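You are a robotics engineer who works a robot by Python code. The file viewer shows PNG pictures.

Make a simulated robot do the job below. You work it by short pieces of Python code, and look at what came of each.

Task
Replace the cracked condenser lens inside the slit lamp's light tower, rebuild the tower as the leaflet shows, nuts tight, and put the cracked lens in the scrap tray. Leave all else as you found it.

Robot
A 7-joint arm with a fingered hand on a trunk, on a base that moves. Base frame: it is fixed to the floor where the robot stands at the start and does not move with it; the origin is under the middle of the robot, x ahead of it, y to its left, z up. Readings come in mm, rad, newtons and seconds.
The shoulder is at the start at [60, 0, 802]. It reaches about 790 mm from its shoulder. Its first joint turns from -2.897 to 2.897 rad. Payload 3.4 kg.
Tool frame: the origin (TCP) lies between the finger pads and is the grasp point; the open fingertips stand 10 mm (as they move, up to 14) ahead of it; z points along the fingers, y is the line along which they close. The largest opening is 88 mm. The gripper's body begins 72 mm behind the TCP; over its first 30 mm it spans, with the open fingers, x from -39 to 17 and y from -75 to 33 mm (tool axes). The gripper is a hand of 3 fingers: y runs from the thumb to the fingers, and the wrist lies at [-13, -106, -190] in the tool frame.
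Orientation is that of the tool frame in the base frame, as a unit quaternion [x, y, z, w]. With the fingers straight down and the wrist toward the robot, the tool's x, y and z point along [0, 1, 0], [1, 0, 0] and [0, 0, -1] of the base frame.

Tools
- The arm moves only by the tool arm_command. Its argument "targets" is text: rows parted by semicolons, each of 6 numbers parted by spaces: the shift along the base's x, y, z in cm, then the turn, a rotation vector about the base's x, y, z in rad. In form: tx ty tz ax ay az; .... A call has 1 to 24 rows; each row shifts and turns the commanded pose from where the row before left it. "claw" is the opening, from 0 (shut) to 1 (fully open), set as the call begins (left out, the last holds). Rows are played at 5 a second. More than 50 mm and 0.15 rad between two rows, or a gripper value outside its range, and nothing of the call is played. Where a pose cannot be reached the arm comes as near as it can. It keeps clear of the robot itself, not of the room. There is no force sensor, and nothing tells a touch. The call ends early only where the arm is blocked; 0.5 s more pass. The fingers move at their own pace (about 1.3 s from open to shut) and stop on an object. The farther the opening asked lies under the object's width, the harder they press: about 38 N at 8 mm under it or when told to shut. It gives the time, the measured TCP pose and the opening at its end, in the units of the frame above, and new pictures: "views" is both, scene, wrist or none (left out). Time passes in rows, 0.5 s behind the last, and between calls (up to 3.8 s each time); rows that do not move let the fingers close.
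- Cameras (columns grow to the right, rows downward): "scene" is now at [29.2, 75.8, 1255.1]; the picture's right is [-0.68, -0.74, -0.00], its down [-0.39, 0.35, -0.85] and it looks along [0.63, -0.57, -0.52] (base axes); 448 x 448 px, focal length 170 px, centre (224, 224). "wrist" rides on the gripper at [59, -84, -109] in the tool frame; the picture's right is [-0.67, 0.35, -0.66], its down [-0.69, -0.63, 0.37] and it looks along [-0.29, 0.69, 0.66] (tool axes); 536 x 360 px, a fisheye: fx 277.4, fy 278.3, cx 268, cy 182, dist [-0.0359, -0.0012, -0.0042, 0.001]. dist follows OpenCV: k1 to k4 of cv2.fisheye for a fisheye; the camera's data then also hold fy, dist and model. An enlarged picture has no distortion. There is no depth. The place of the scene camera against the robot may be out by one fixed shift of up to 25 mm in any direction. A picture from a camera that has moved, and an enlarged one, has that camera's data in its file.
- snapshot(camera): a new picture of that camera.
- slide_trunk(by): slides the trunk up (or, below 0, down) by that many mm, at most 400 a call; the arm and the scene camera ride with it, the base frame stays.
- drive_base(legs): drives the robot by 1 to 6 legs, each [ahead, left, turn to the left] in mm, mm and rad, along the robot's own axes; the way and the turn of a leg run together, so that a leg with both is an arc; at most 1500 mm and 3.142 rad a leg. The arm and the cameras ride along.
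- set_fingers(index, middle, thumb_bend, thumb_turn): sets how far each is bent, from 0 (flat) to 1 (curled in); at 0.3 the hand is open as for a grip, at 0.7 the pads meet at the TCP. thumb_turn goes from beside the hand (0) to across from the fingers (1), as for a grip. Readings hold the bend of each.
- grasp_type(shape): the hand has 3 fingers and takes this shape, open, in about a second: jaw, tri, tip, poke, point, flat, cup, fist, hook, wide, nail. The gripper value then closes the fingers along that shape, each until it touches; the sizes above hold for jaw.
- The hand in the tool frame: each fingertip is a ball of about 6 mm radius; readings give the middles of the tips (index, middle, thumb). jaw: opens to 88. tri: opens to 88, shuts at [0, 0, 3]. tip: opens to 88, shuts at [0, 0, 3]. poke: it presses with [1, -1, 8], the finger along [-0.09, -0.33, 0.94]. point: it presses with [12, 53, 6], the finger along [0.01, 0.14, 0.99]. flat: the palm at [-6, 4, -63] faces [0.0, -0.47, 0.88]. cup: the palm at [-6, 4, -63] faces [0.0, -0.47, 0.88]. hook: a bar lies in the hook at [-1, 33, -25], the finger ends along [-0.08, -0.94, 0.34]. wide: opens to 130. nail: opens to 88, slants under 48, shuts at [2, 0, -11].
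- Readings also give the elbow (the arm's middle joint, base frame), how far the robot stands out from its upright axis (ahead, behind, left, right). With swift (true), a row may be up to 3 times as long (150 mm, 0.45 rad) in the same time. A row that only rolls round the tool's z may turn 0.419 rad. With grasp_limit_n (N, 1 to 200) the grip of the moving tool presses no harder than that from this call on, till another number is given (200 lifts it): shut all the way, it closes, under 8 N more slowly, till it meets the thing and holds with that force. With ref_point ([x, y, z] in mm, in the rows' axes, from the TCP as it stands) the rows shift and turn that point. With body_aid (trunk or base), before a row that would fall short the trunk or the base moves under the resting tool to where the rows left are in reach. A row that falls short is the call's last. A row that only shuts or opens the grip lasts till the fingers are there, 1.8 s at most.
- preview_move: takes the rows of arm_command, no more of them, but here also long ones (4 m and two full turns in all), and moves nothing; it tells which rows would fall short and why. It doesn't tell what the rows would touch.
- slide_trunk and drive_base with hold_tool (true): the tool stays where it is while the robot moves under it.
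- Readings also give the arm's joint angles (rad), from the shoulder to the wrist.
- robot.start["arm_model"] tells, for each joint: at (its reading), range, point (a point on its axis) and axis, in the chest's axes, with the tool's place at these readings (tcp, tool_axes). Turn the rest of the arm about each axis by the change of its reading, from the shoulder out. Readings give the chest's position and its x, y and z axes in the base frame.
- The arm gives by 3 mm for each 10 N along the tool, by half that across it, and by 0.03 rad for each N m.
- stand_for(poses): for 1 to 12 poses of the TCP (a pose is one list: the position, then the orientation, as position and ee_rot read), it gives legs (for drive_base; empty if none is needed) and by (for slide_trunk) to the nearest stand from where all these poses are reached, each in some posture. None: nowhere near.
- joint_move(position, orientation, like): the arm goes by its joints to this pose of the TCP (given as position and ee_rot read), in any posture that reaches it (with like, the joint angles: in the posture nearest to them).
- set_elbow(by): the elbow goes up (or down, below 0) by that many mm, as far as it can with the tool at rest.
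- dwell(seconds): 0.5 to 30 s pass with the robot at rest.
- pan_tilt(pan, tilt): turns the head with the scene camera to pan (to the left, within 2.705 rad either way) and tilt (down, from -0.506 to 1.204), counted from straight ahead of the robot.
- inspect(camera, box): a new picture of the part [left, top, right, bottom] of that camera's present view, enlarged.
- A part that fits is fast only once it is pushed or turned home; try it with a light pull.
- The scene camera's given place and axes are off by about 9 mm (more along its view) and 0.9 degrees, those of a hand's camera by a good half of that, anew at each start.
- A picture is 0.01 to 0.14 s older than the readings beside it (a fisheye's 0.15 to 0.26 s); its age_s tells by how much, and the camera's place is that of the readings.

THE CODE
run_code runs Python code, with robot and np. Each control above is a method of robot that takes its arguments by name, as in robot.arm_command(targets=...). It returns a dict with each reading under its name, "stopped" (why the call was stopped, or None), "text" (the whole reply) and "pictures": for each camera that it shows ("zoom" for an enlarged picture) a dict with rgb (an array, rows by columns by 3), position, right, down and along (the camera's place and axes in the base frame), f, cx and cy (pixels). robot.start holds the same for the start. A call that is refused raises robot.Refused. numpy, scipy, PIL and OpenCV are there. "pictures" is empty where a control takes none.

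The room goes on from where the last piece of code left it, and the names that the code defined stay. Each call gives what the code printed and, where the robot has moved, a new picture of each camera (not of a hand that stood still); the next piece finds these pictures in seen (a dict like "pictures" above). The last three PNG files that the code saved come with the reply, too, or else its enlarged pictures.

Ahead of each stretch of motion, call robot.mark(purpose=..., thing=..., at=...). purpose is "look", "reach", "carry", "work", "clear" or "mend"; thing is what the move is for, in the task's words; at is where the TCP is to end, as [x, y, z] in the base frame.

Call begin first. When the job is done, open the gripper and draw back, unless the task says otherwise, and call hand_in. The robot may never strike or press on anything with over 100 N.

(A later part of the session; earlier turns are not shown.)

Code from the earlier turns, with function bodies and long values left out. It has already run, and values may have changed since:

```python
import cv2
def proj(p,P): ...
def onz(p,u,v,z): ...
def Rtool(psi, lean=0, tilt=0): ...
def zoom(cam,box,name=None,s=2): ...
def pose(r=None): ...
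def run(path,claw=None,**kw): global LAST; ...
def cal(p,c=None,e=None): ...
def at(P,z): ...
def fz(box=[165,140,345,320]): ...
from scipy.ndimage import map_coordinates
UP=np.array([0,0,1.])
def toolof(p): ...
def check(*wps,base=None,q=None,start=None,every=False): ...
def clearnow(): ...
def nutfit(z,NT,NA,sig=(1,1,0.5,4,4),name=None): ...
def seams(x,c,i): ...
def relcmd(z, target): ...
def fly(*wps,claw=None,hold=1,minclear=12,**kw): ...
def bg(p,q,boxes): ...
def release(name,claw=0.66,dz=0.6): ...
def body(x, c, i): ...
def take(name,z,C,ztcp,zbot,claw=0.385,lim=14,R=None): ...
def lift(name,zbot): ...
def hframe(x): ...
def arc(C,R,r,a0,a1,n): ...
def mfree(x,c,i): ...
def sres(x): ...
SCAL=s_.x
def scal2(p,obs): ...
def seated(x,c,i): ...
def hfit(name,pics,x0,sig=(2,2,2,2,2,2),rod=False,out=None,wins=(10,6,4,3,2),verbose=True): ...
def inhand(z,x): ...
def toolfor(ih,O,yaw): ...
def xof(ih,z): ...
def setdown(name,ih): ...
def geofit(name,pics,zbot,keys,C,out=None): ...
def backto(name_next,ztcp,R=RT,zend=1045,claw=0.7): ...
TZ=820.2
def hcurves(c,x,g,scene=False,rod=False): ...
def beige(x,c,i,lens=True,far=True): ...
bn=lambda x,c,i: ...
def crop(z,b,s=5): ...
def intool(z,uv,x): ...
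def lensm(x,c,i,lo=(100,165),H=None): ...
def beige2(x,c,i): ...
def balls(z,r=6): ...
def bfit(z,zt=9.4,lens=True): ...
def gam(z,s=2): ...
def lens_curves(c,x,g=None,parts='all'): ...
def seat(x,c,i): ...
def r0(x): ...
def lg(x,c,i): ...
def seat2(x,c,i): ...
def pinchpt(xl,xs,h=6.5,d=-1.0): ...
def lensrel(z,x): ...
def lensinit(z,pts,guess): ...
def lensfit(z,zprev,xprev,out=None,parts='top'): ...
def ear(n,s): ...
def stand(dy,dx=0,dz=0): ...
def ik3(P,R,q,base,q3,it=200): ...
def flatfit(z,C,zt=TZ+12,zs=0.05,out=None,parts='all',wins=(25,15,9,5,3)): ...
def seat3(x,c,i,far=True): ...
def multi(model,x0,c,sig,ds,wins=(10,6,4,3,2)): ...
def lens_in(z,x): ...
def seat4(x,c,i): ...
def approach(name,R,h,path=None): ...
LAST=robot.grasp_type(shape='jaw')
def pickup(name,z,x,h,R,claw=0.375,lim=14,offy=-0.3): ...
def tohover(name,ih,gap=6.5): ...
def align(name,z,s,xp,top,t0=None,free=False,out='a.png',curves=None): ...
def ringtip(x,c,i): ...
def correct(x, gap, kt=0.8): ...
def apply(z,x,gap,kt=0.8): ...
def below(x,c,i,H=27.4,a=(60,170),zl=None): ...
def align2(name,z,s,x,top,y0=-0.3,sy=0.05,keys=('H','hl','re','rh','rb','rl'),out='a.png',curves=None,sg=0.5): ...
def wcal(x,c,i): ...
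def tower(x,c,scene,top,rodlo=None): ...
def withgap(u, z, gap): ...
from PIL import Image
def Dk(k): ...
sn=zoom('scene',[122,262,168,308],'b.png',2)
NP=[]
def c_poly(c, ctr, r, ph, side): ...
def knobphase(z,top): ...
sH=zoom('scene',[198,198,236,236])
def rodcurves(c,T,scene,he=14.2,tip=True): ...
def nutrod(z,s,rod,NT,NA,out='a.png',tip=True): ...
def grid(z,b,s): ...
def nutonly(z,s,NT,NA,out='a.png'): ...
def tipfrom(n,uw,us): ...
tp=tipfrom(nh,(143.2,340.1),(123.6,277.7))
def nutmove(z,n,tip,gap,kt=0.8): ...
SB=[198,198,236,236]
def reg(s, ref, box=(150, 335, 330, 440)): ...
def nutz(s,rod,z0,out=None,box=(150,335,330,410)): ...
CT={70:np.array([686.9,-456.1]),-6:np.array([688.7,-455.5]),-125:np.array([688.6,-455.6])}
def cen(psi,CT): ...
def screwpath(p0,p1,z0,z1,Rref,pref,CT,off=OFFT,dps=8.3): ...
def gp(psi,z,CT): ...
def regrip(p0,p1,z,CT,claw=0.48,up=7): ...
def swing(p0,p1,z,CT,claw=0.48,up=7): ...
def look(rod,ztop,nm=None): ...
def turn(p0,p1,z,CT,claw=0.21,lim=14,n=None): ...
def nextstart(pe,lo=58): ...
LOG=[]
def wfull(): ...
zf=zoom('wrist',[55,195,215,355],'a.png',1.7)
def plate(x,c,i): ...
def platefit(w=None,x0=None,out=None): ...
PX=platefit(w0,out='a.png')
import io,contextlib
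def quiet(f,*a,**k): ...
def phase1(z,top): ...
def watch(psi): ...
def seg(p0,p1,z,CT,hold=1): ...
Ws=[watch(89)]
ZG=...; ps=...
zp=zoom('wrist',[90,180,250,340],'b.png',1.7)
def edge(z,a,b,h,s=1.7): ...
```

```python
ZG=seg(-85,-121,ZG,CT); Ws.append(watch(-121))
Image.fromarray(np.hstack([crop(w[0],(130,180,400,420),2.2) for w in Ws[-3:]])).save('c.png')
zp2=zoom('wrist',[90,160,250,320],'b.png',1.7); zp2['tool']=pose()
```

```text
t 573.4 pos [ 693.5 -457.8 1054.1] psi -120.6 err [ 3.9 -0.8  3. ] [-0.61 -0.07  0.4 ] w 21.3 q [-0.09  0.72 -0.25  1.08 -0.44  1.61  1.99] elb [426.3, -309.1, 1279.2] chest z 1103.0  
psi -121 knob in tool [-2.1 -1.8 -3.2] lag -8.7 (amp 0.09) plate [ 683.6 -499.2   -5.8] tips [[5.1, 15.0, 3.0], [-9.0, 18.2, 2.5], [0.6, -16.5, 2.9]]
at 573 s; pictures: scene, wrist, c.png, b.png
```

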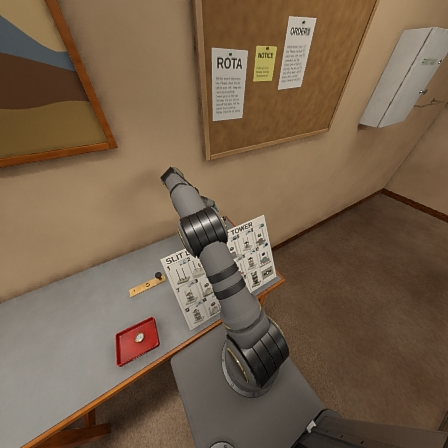

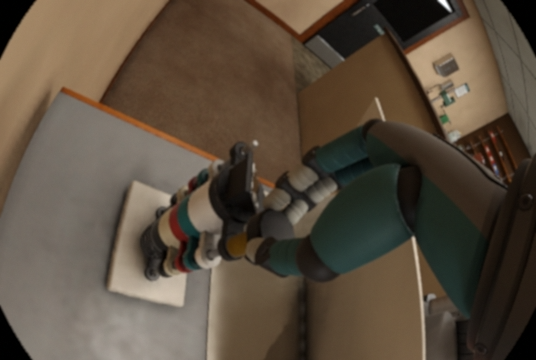

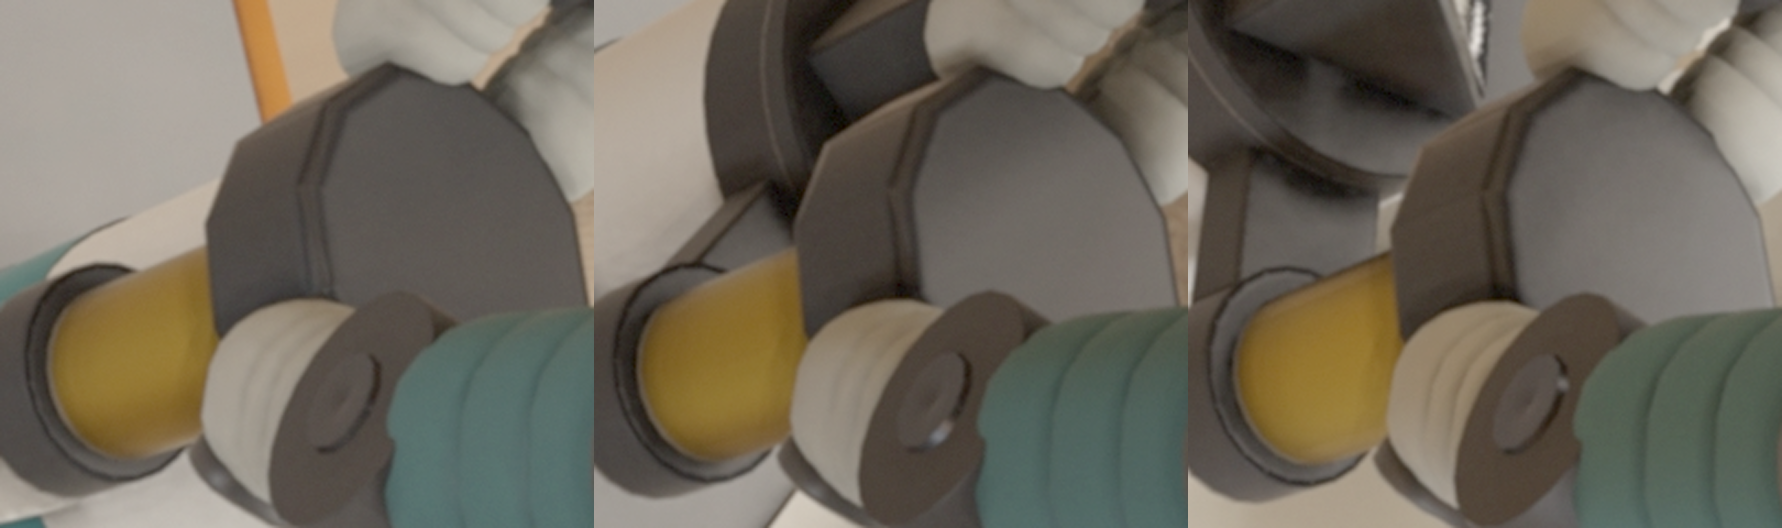

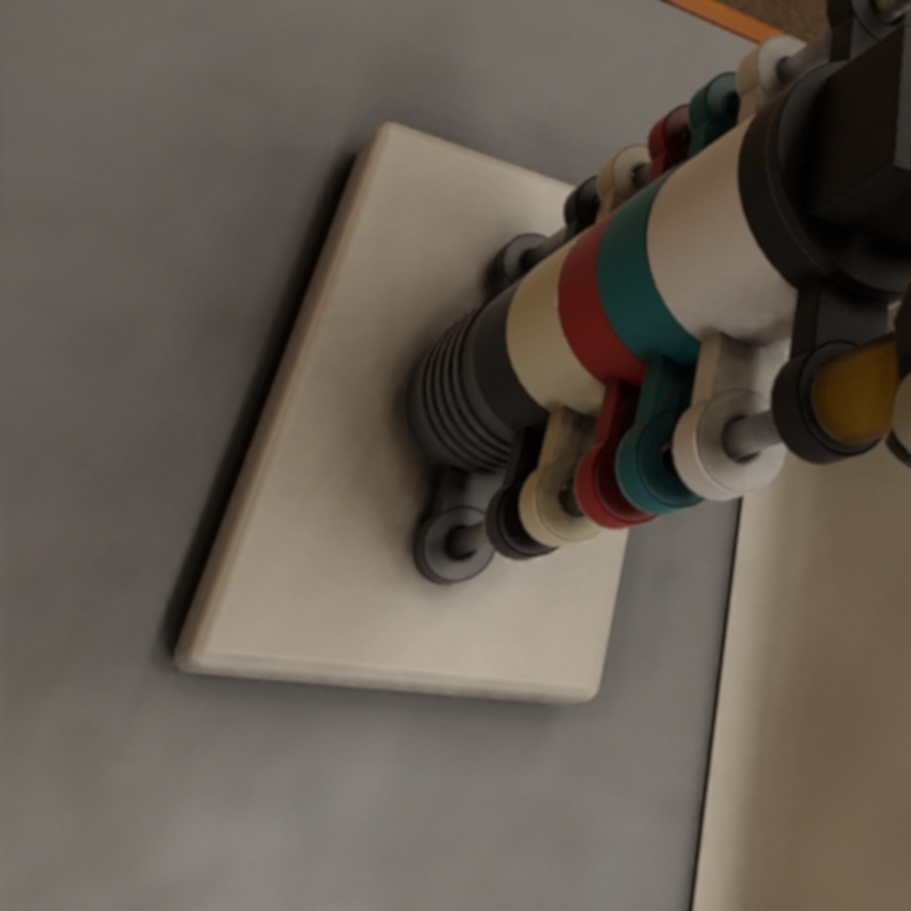

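```python
swing(-121,90,ZG,CT); L=look(tp,1057.2,True); LOG.append(L)
Image.fromarray(np.hstack([grid(l[1],(94,260,164,330),8) for l in (LOG[1],LOG[2],LOG[3])])).save('c.png')
```

```text
t 578.6 pos [ 685.5 -456.8 1054.8] psi 90.6 err [0.5 0.5 3.7] [-0.11 -0.34  0.57] w 41.1 q [ 0.68  0.89  0.52  0.85  0.21  1.7  -1.91] elb [407.7, -447.9, 1242.6] chest z 1101.9  
score 16.8 top [-1.7  -2.16 -1.97] axis [-0.024  0.001 -1.   ] bottom [-0.78 -2.21 36.52]
score 24.8 [ 686.76 -456.61 1057.18    2.44   -1.47]
tower shift px [0.38 0.13] 1.0 top z 1057.18 bottom above tip -13.35
vertex azimuth 23.5 amp 0.18
vertex azimuth 23.7 amp 0.18
flats 8.6
at 579 s; pictures: scene, wrist, b.png, a.png, c.png
```

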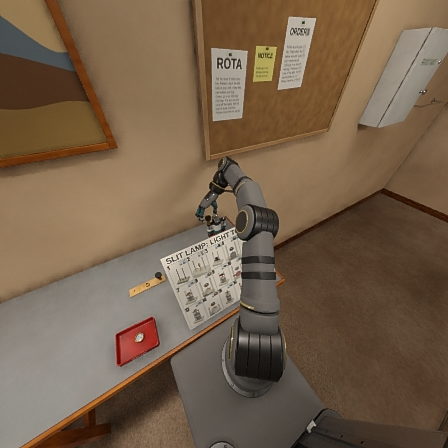

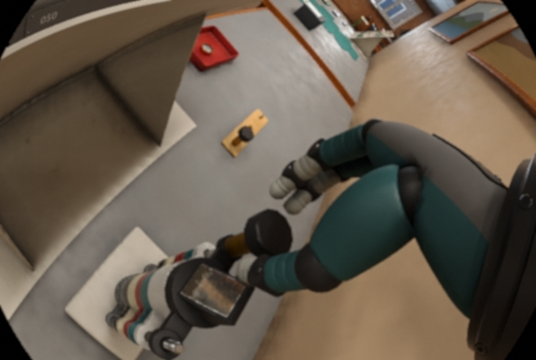

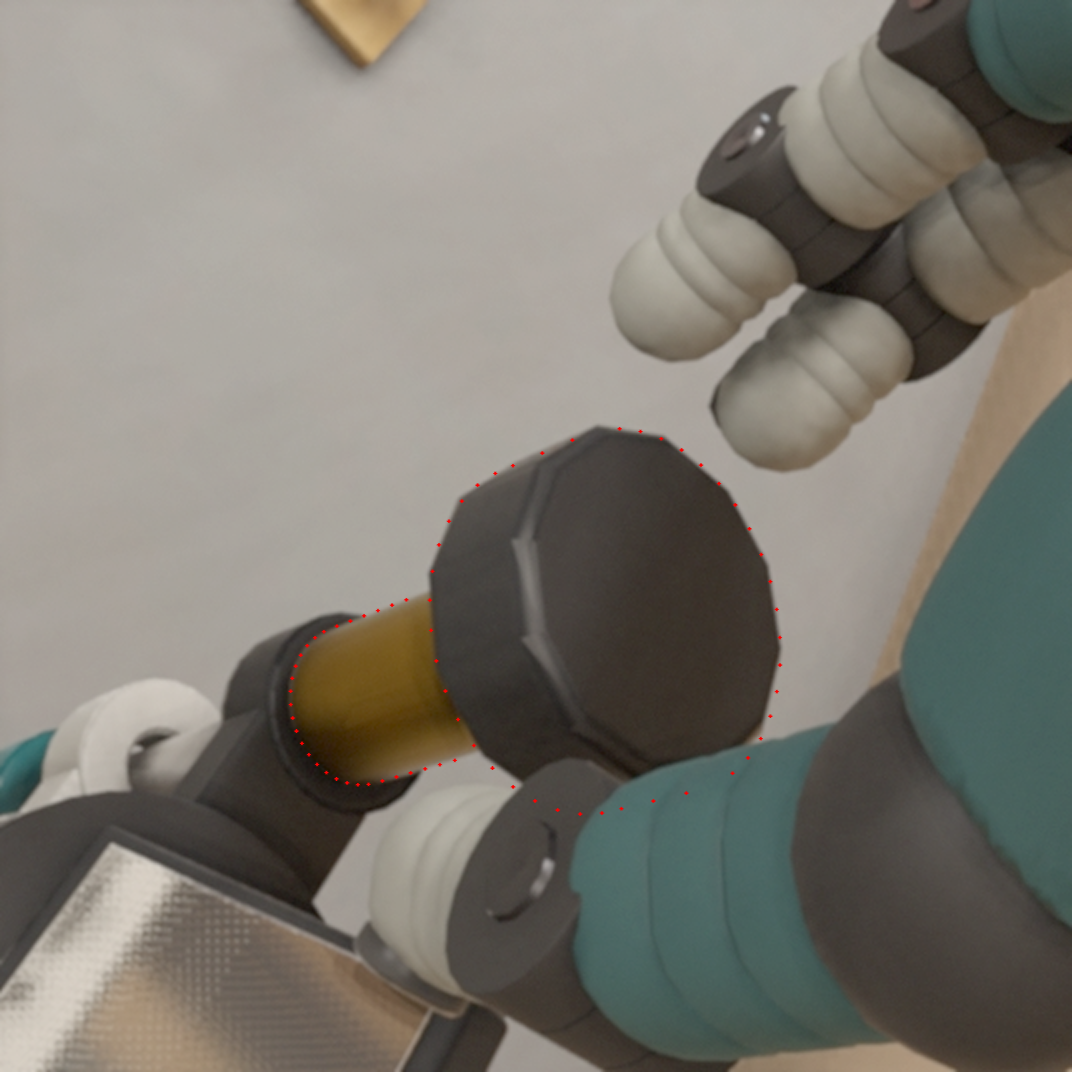

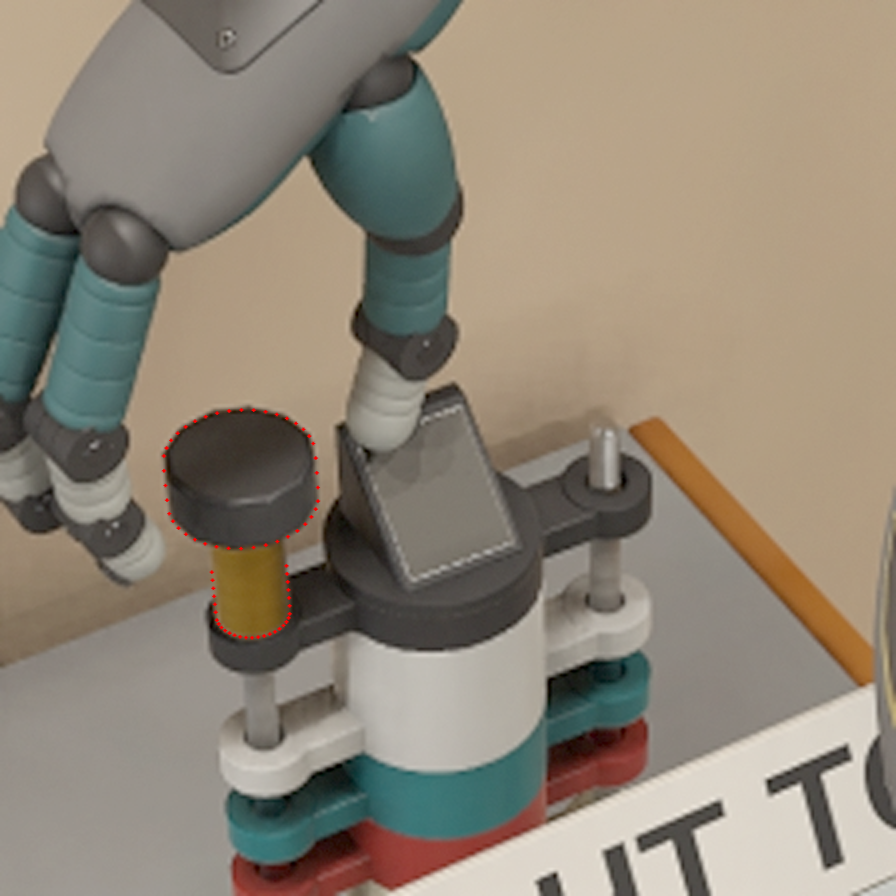

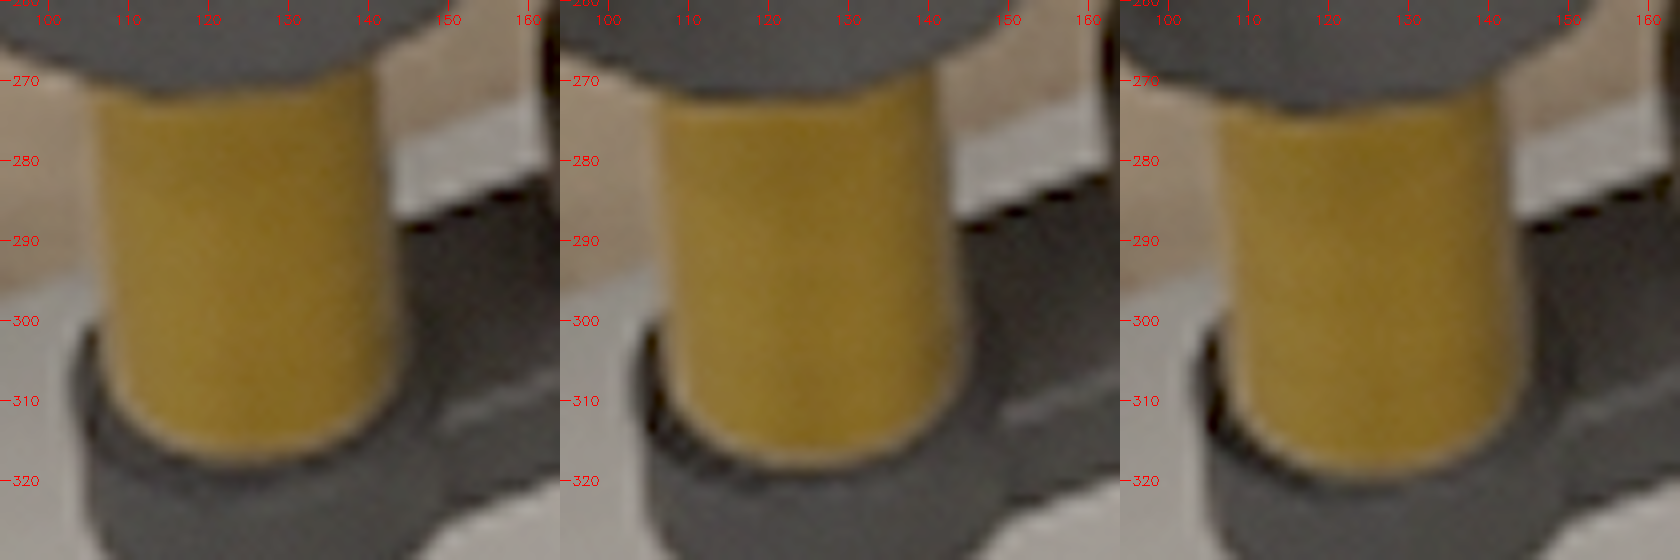

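```python
def tipR(s,ref,box=(283,208,325,262)):
    d,cc=reg(s,ref,box);return d
ZG-=0.8
run([gp(90,ZG,CT)]*4,0.21,grasp_limit_n=14); Ws=[(fz([190,150,330,290]),zoom('scene',SB))]
ps=90
for pe in (57,24,-9):
    ZG=seg(ps,pe,ZG,CT); ps=pe; Ws.append((fz([190,150,330,290]),zoom('scene',SB)))
    d=tipR(Ws[-1][1],Ws[0][1]); print('right tip moved px',d.round(2),LAST['fingertips'])
    if np.hypot(*d)>2: break
Image.fromarray(np.hstack([crop(w[0],(130,180,400,420),1.7) for w in Ws])).save('c.png')
Image.fromarray(np.hstack([crop(w[1],(70,180,340,420),1.7) for w in Ws])).save('b.png')
```

```text
t 580.1 pos [ 684.9 -457.3 1053.8] psi 90.5 err [-0.1  0.   3.5] [-0.11 -0.34  0.46] w 21.8 q [ 0.68  0.89  0.52  0.85  0.21  1.7  -1.91] elb [409.8, -446.0, 1243.6] chest z 1101.9  
t 581.7 pos [ 686.5 -454.8 1054.2] psi 57.1 err [0.7 0.5 4. ] [-0.28 -0.15  0.12] w 21.8 q [ 0.81  0.6   0.48  1.32  0.4   1.22 -1.58] elb [355.8, -432.1, 1300.5] chest z 1101.9  
right tip moved px [ 0.99 -0.18] [[4.9, 15.3, 2.8], [-9.5, 16.9, 2.5], [-0.2, -16.9, 1.5]]
t 583.1 pos [ 686.5 -453.2 1055. ] psi 24.1 err [-0.7  1.   4.9] [-0.23  0.28  0.08] w 21.3 q [ 0.79  0.36  0.41  1.65  0.49  0.8  -1.18] elb [319.0, -393.2, 1335.0] chest z 1101.9  
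right tip moved px [ 1.35 -0.27] [[4.9, 15.3, 2.8], [-9.5, 16.9, 2.5], [-0.2, -16.9, 1.5]]
t 584.6 pos [ 689.7 -452.9 1053.1] psi -8.6 err [1.  0.7 3. ] [-0.07  0.09  0.4 ] w 21.3 q [ 0.52  0.2   0.21  1.83  0.19  0.49 -0.36] elb [309.8, -350.7, 1349.7] chest z 1101.9  
right tip moved px [ 2.56 -0.38] [[4.9, 15.3, 2.8], [-10.1, 18.2, 3.2], [-0.2, -16.9, 1.5]]
at 585 s; pictures: scene, wrist, c.png, b.png
```

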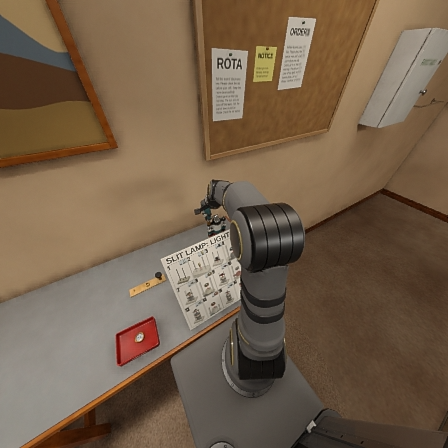

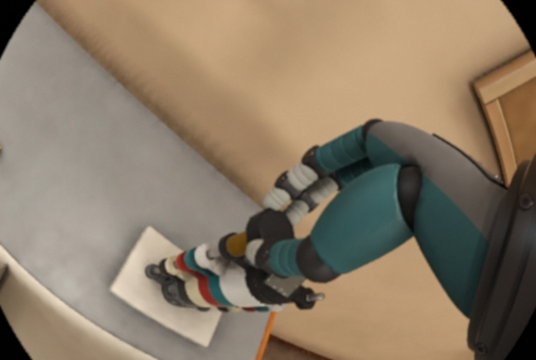

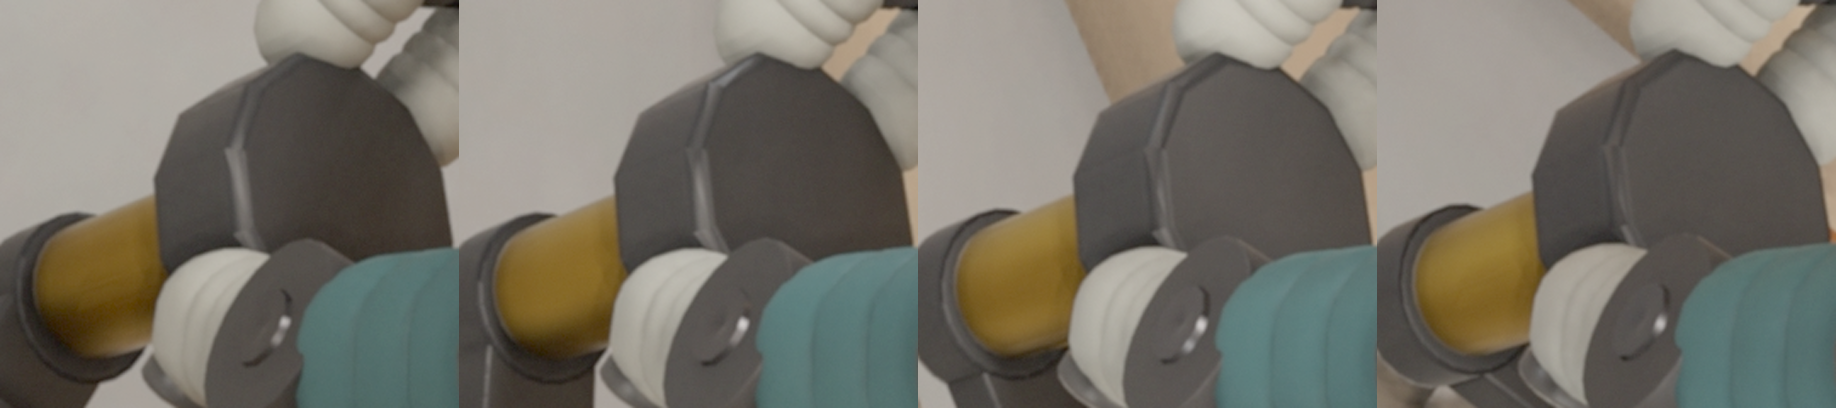

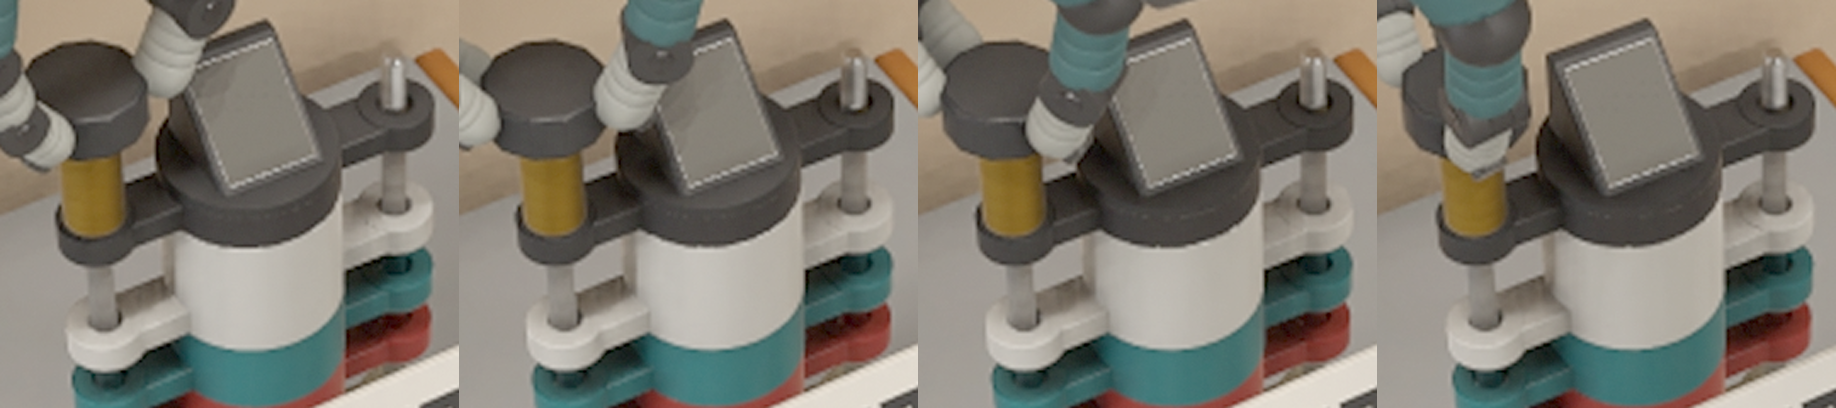

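```python
PREF=lambda p:np.interp(p,[-121,-85,-50,-9,90],[-5.8,-6.3,-4.3,-4.0,-4.0])
Ws=[Ws[-1]]
for pe in (-37,-65,-93,-120):
    ZG=seg(ps,pe,ZG,CT); ps=pe; Ws.append(watch(pe))
    if Ws[-1][2][2]<PREF(pe)-2.5: print('PLATE TURNED');break
Image.fromarray(np.hstack([crop(w[0],(130,180,400,420),1.4) for w in Ws])).save('c.png')
```

```text
t 586.1 pos [ 690.6 -453.3 1054. ] psi -36.8 err [1.2 0.9 4. ] [-0.05 -0.15  0.23] w 21.4 q [ 0.14  0.19 -0.06  1.84 -0.44  0.55  0.72] elb [313.3, -332.5, 1350.6] chest z 1102.0  
psi -37 knob in tool [-1.9 -1.  -3.3] lag 8.6 (amp 0.07) plate [ 687.2 -497.7   -5.1] tips [[5.6, 14.8, 2.3], [-10.1, 18.2, 3.2], [-0.5, -16.4, 2.6]]
t 587.8 pos [ 692.4 -454.9 1054.6] psi -65.0 err [2.5 0.2 4.7] [ 0.02 -0.11 -0.04] w 21.8 q [-0.05  0.31 -0.16  1.69 -0.65  0.88  1.35] elb [342.2, -317.7, 1340.5] chest z 1101.5  
psi -65 knob in tool [-1.6 -1.7 -3. ] lag -11.1 (amp 0.11) plate [ 685.9 -497.8   -4.5] tips [[4.1, 16.2, 3.0], [-9.0, 18.3, 3.3], [0.7, -15.4, 2.4]]
t 589.5 pos [ 691.  -456.4 1053.8] psi -92.7 err [ 1.1 -0.3  4. ] [-0.12 -0.11  0.25] w 21.5 q [-0.07  0.48 -0.15  1.44 -0.61  1.25  1.72] elb [381.8, -312.5, 1315.0] chest z 1102.1  
psi -93 knob in tool [-1.7 -1.7 -3.1] lag -9.6 (amp 0.15) plate [ 684.6 -498.5   -3.9] tips [[5.0, 14.9, 2.6], [-9.2, 18.0, 4.3], [-0.2, -17.4, 1.6]]
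t 591.1 pos [ 692.4 -458.3 1054.3] psi -119.8 err [ 2.8 -1.3  4.6] [-0.47  0.01  0.2 ] w 21.5 q [-0.07  0.71 -0.21  1.09 -0.47  1.61  1.99] elb [426.2, -313.5, 1278.8] chest z 1102.1  
psi -120 knob in tool [-1.5 -2.3 -3.4] lag -6.9 (amp 0.11) plate [ 684.  -497.8   -4.8] tips [[5.0, 14.9, 2.6], [-9.2, 18.0, 4.3], [0.1, -15.5, 2.1]]
at 591 s; pictures: scene, wrist, c.png
```

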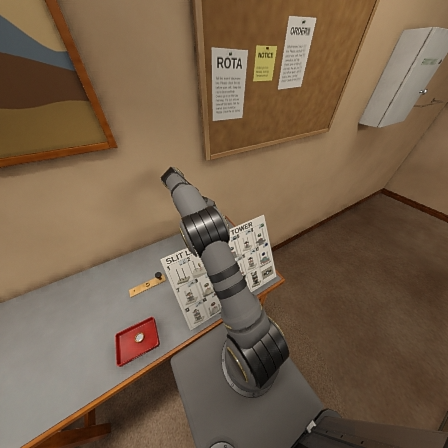

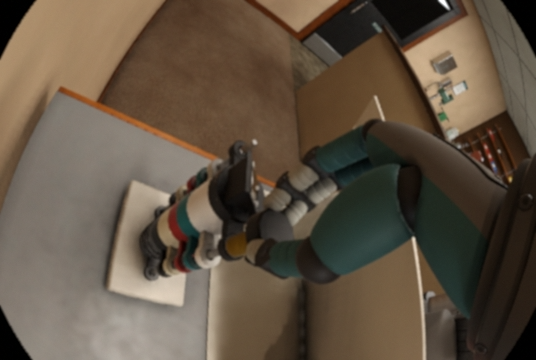

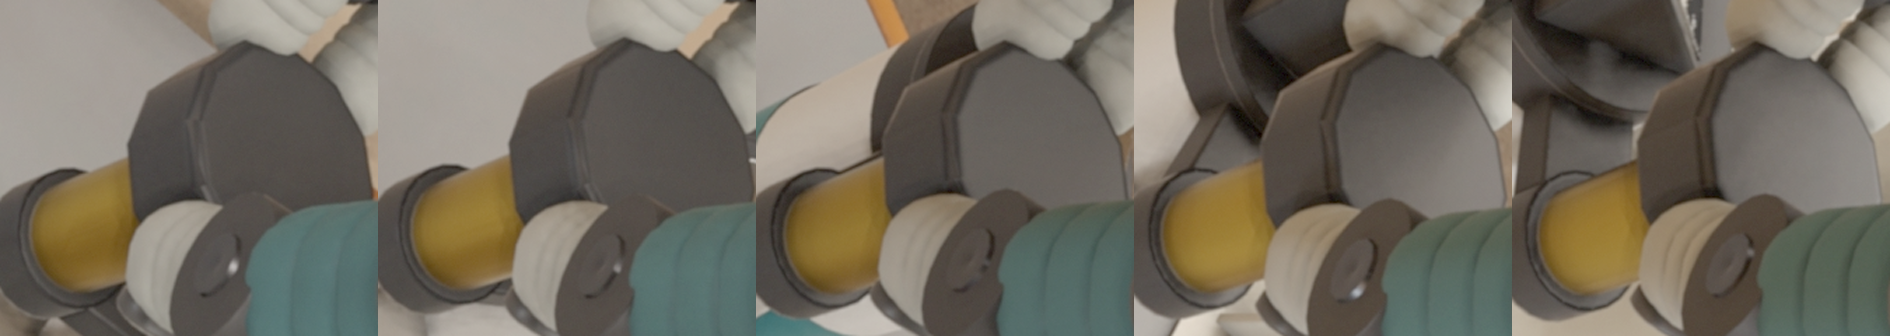

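```python
swing(-120,68,ZG,CT); L=look(tp,1056.6,True); LOG.append(L)
Image.fromarray(np.hstack([grid(l[1],(94,260,164,330),8) for l in (LOG[2],LOG[3],LOG[4])])).save('c.png')
```

```text
t 595.8 pos [ 686.8 -455.9 1053.9] psi 68.4 err [ 1.4 -0.1  4.2] [ 0.07 -0.25  0.44] w 41.9 q [ 0.76  0.69  0.46  1.18  0.37  1.38 -1.71] elb [373.4, -436.6, 1283.3] chest z 1101.3  
score 16.8 top [-1.13 -2.9  -1.1 ] axis [-0.023  0.001 -1.   ] bottom [-0.25 -2.93 37.39]
score 24.9 [ 686.77 -456.64 1056.65    2.21   -1.36]
tower shift px [0.18 0.28] 0.999 top z 1056.65 bottom above tip -13.88
vertex azimuth 22.9 amp 0.16
vertex azimuth 2.1 amp 0.05
flats 9.5
at 596 s; pictures: scene, wrist, b.png, a.png, c.png
```

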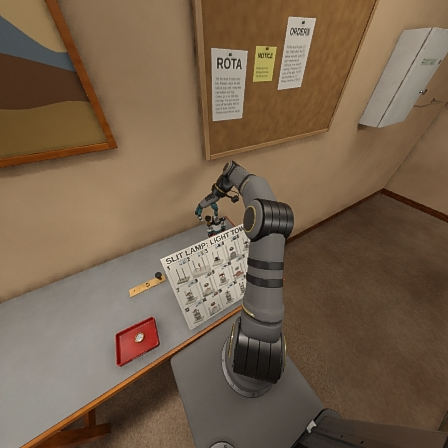

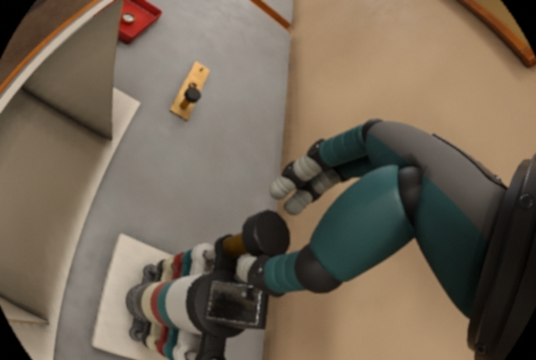

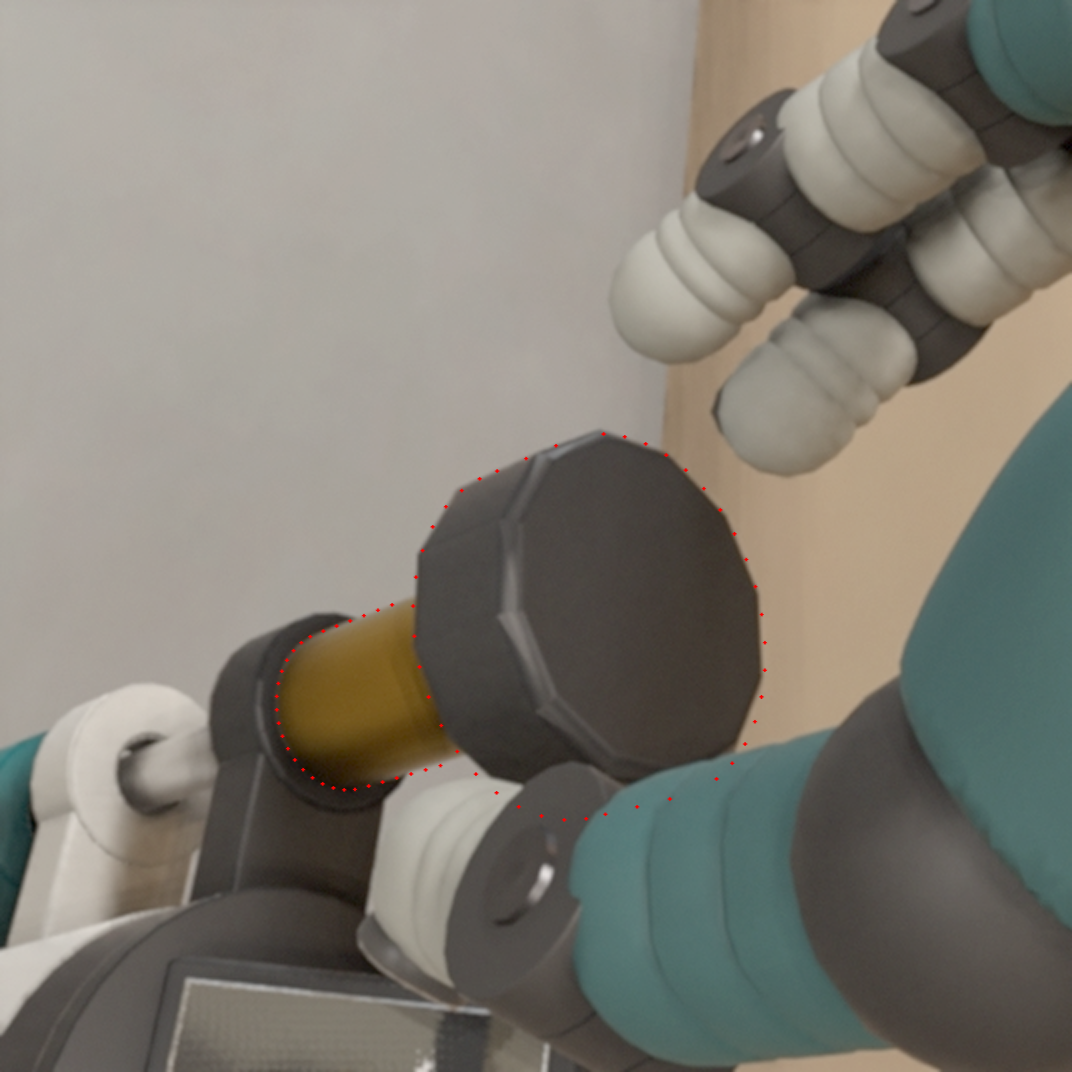

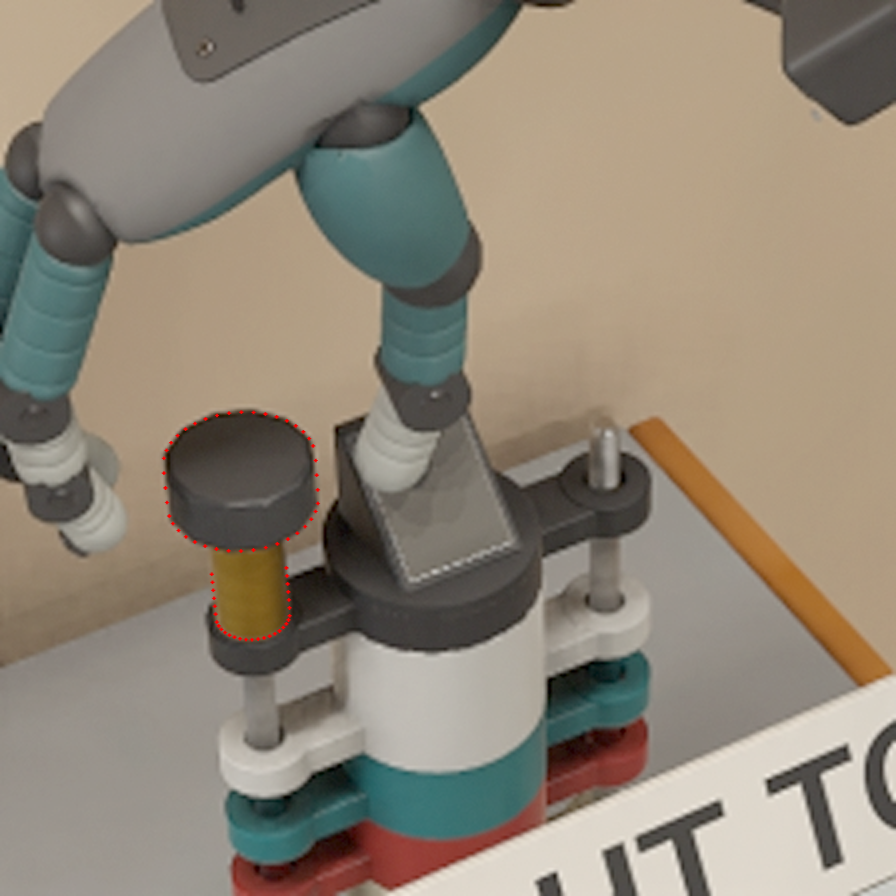

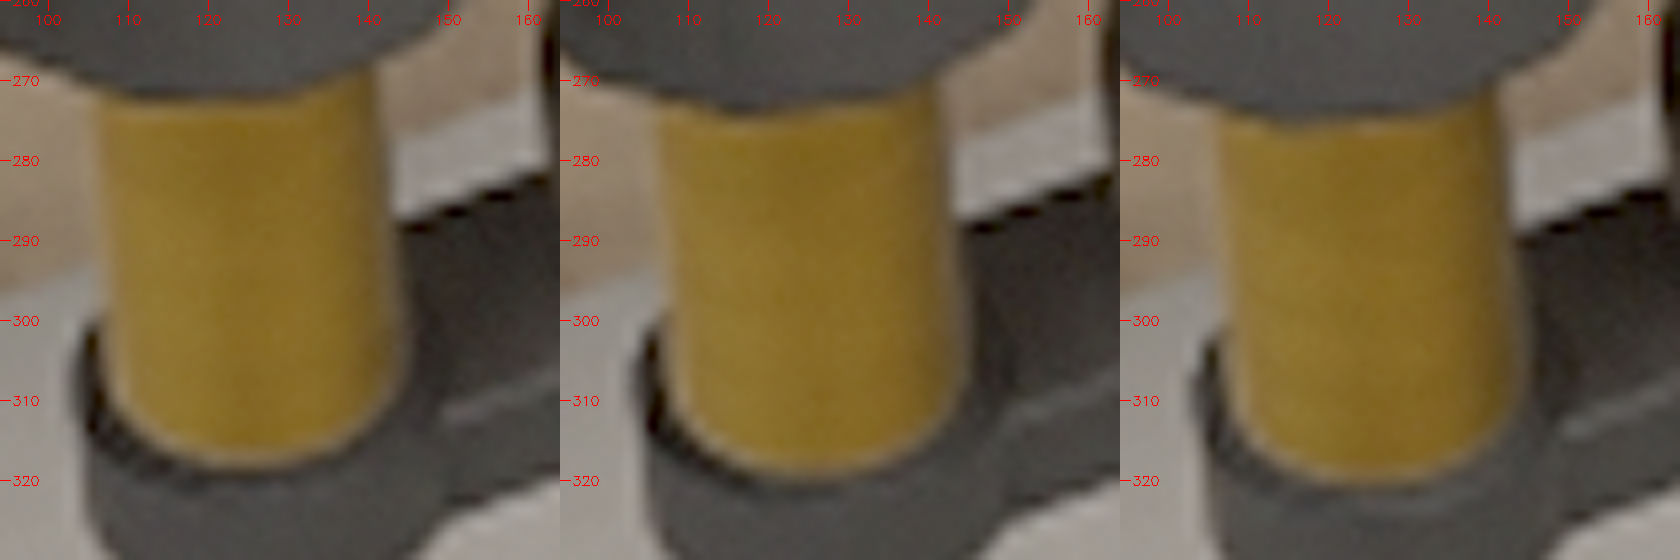

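```python
CT[70]=np.array([686.2,-457.6]); CT[-6]=np.array([687.6,-455.9]); ZG-=1.2
run([gp(68,ZG,CT)]*4,0.21,grasp_limit_n=14); Ws=[(fz([190,150,330,290]),zoom('scene',SB))]
def twist(s,ref):
    a=reg(s,ref,(283,208,325,262))[0];b=reg(s,ref,(105,345,160,405))[0];return a-b
ps=68
for pe in (48,28,8,-12):
    ZG=seg(ps,pe,ZG,CT); ps=pe; Ws.append((fz([190,150,330,290]),zoom('scene',SB)))
    d=twist(Ws[-1][1],Ws[0][1]); print('right tip against left ear px',d.round(2),LAST['fingertips'])
    if np.hypot(*d)>2: break
Image.fromarray(np.hstack([crop(w[0],(130,180,400,420),1.4) for w in Ws])).save('c.png')
Image.fromarray(np.hstack([crop(w[1],(70,180,340,420),1.4) for w in Ws])).save('b.png')
```

```text
t 597.1 pos [ 684.9 -455.8 1052.6] psi 68.3 err [0.1 0.8 4.1] [ 0.09 -0.13  0.32] w 23.6 q [ 0.77  0.69  0.46  1.19  0.37  1.37 -1.71] elb [369.5, -439.3, 1286.4] chest z 1101.3  
t 598.8 pos [ 685.5 -454.4 1053.8] psi 48.3 err [-0.   1.3  5.3] [0.   0.   0.27] w 20.5 q [ 0.8   0.52  0.43  1.43  0.47  1.1  -1.51] elb [346.3, -421.2, 1314.1] chest z 1101.3  
right tip against left ear px [-0.2   0.05] [[5.0, 13.9, 3.2], [-10.5, 17.9, 2.5], [-1.1, -17.1, 2.0]]
t 600.4 pos [ 687.2 -453.6 1052.7] psi 28.4 err [0.8 1.4 4.3] [ 0.1  -0.06  0.41] w 20.2 q [ 0.78  0.38  0.38  1.62  0.53  0.85 -1.26] elb [324.6, -396.0, 1335.0] chest z 1101.5  
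right tip against left ear px [-0.29 -0.25] [[4.5, 15.0, 3.1], [-9.7, 18.3, 3.1], [0.7, -17.0, 2.2]]
t 602.1 pos [ 688.4 -453.6 1054.5] psi 8.0 err [1.  0.9 6.1] [0.   0.   0.03] w 20.0 q [ 0.67  0.26  0.3   1.77  0.46  0.62 -0.88] elb [310.5, -371.2, 1345.4] chest z 1101.4  
right tip against left ear px [-0.45 -0.42] [[5.5, 14.1, 3.8], [-9.7, 18.3, 3.1], [-0.4, -17.1, 2.4]]
t 603.5 pos [ 689.7 -453.1 1053.3] psi -11.8 err [1.4 1.2 5. ] [ 0.14 -0.18  0.23] w 21.3 q [ 0.45  0.19  0.15  1.85  0.15  0.47 -0.26] elb [308.1, -349.3, 1353.0] chest z 1101.4  
right tip against left ear px [-0.33 -1.1 ] [[5.5, 14.1, 3.8], [-9.7, 18.3, 3.1], [-0.1, -15.6, 1.9]]
at 604 s; pictures: scene, wrist, c.png, b.png
```

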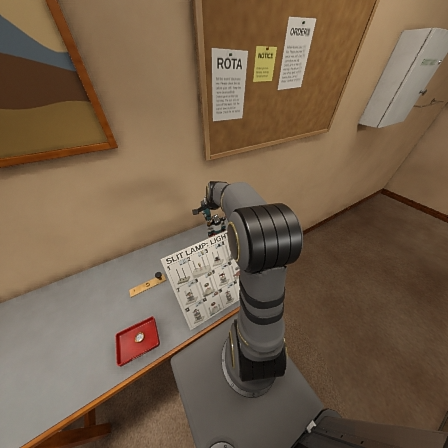

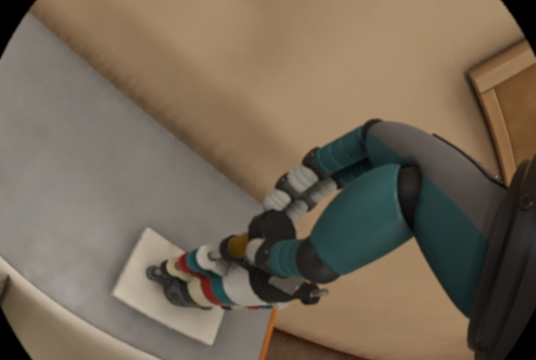

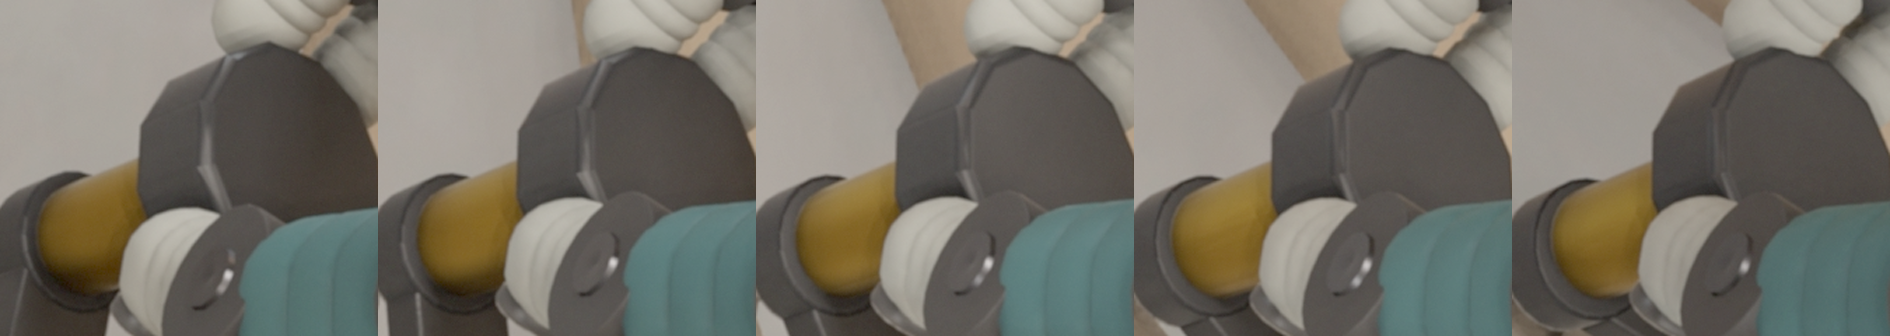

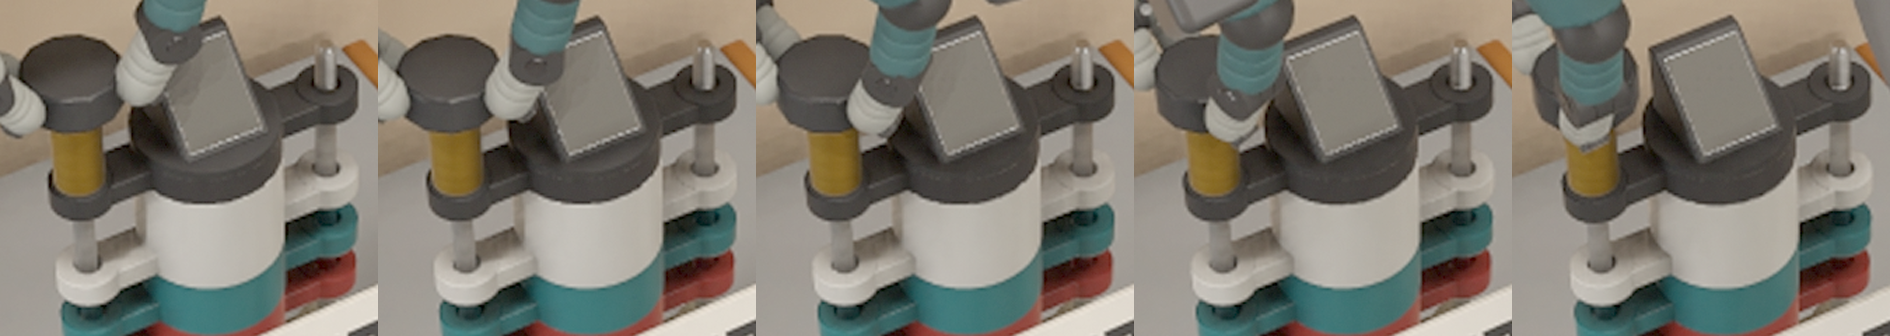

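```python
Image.fromarray(np.hstack([grid(s,(268,200,338,280),8) for s in (sH,LOG[4][1],Ws[-1][1])])).save('c.png')
for s in (LOG[2][1],LOG[3][1],LOG[4][1],Ws[0][1],Ws[2][1],Ws[-1][1]):
    b=reg(s,sH,(280,282,330,330))[0];print('right ear',(reg(s,sH,(283,236,328,270))[0]-b).round(2),'left ear',(reg(s,sH,(102,323,150,338))[0]-reg(s,sH,(105,345,160,405))[0]).round(2))
```

```text
right ear [0.01 0.01] left ear [ 0.2  -0.41]
right ear [0.03 0.15] left ear [ 0.23 -0.11]
right ear [-0.35 -0.88] left ear [0.35 0.94]
right ear [-0.46 -0.94] left ear [0.28 0.85]
right ear [-0.77 -2.12] left ear [0.42 1.28]
right ear [-1.5  -2.06] left ear [0.86 2.06]
at 604 s; pictures: c.png
```

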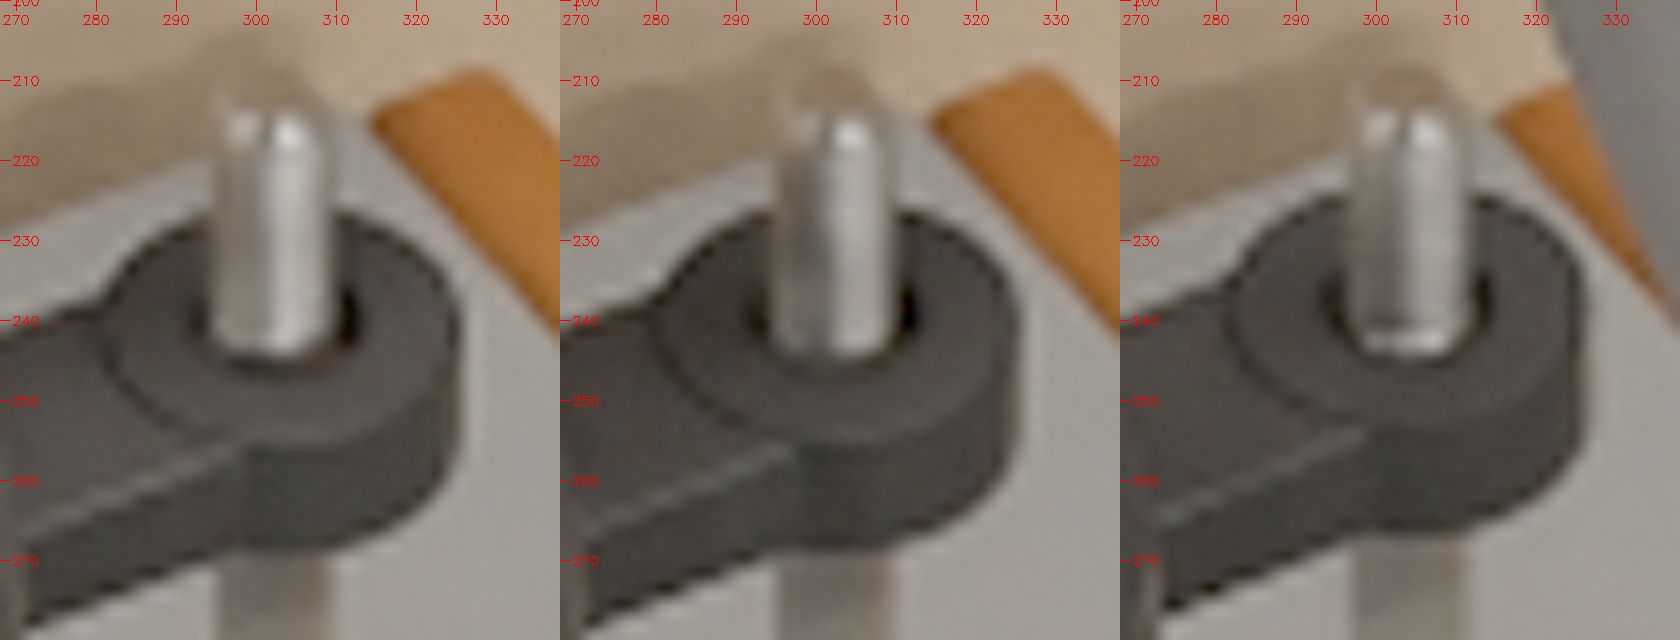

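```python
N2=np.array([676.8,-182.6,867.6])
cs=cal(sn,SCAL)
def sphase(s,top):
    c=cal(s,SCAL);return phase1(dict(c,rgb=s['rgb']),top)
# flats of the right nut from the head picture taken earlier (left nut as a check: 20.9)
_cal=cal
def phaseS(s,top):
    c=cal(s,SCAL);v=c['position']-top;az=np.arctan2(v[1],v[0]);im=cv2.GaussianBlur((255*(s['rgb']/255.)**0.6).astype(np.float32).mean(2),(0,0),0.8)
    ctr=top-[0,0,.8];a0=az+np.pi;a=a0+np.radians(np.arange(-75,75.1,1.5));rs=np.arange(12,15.5,.03);rr=[]
    for b in a:
        uv=proj(c,ctr+rs[:,None]*[np.cos(b),np.sin(b),0]);g=np.gradient(map_coordinates(im,[uv[:,1]-.5,uv[:,0]-.5],order=3));rr.append(rs[g.argmax()])
    rr=np.array(rr);rr-=np.polyval(np.polyfit(a-a0,rr,4),a-a0);s_=(np.clip(rr,-.4,.4)*np.exp(12j*a)).mean();return round((np.degrees(np.angle(s_))/12+15)%30,1),round(abs(s_)*2,2)
print(phaseS(sn,NP[0]),phaseS(sn,NP[1]))
P,R=pose()
for psi in (-70,-85,-100):
    print(psi);q=check((at(P,1075),R),([695,-300,1060],Rtool(psi/2-10)),([682,-190,990],Rtool(psi)),(at(N2,890),Rtool(psi)),(at(N2,865),Rtool(psi)),start=(P,R))
```

```text
(np.float64(22.8), np.float64(0.16)) (np.float64(18.1), np.float64(0.15))
-70
Traceback (most recent call last):
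  File "code221", line 16, in <module>
    print(psi);q=check((at(P,1075),R),([695,-300,1060],Rtool(psi/2-10)),([682,-190,990],Rtool(psi)),(at(N2,890),Rtool(psi)),(at(N2,865),Rtool(psi)),start=(P,R))
                 ~~~~~^^^^^^^^^^^^^^^^^^^^^^^^^^^^^^^^^^^^^^^^^^^^^^^^^^^^^^^^^^^^^^^^^^^^^^^^^^^^^^^^^^^^^^^^^^^^^^^^^^^^^^^^^^^^^^^^^^^^^^^^^^^^^^^^^^^^^^^^^^
  File "code49", line 15, in check
    q,e,pts=ik(P,R,q,base);c=clear(P,R,pts);c['-err']=-e;c['q6']=abs(q[5])*100;c['q4']=q[3]*100
                             ~~~~~^^^^^^^^^
  File "code68", line 3, in clear
    return dict(upper=dleaf(seg(pts[1],pts[3])).min()-48,fore=dleaf(seg(pts[3],pts[5],25)).min()-42,wrist=dleaf(seg(pts[5],T([-13,-46,-110]))).min()-37,cam=dleaf(T([63,-94,-118]))[0]-21,palm=dleaf(seg(T([-8,-55,-115]),T([-5,25,-75]))).min()-24,fing=min(dleaf(seg(T([0,y,-70]),T([0,y,0]))).min() for y in(-45,50))-14)
                            ~~~^^^^^^^^^^^^^^^
TypeError: seg() missing 2 required positional arguments: 'z' and 'CT'
at 604 s; pictures: none, as the robot has not moved
```

```python
part=seg
def seg(a,b,n=12): return np.linspace(np.array(a,float),np.array(b,float),n)
print(clearnow())
P,R=pose()
for psi in (-72,-102):
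    print(psi);q=check((at(P,1075),R),([695,-300,1060],Rtool(psi/2-10)),([682,-190,990],Rtool(psi)),(at(N2,890),Rtool(psi)),(at(N2,865),Rtool(psi)),start=(P,R))
```

```text
{'upper': np.float64(244.1635502018039), 'fore': np.float64(115.30701867918847), 'wrist': np.float64(80.01816582087017), 'cam': np.float64(78.29891082881993), 'palm': np.float64(90.41864474204667), 'fing': np.float64(78.01223365650529)}
-72
{'upper': 167, 'fore': 50, 'wrist': 61, 'cam': 97, 'palm': 79, 'fing': 78, '-err': 0, 'q6': 51, 'q4': 149} end q [-0.48  0.84  0.1   1.52 -0.82  1.1   2.27] elbow [ 426. -217. 1250.]
-102
{'upper': 121, 'fore': 44, 'wrist': 77, 'cam': 97, 'palm': 84, 'fing': 78, '-err': 0, 'q6': 51, 'q4': 113} end q [-0.47  1.03  0.08  1.17 -0.55  1.43  2.48] elbow [ 448. -209. 1208.]
at 604 s; pictures: none, as the robot has not moved
```

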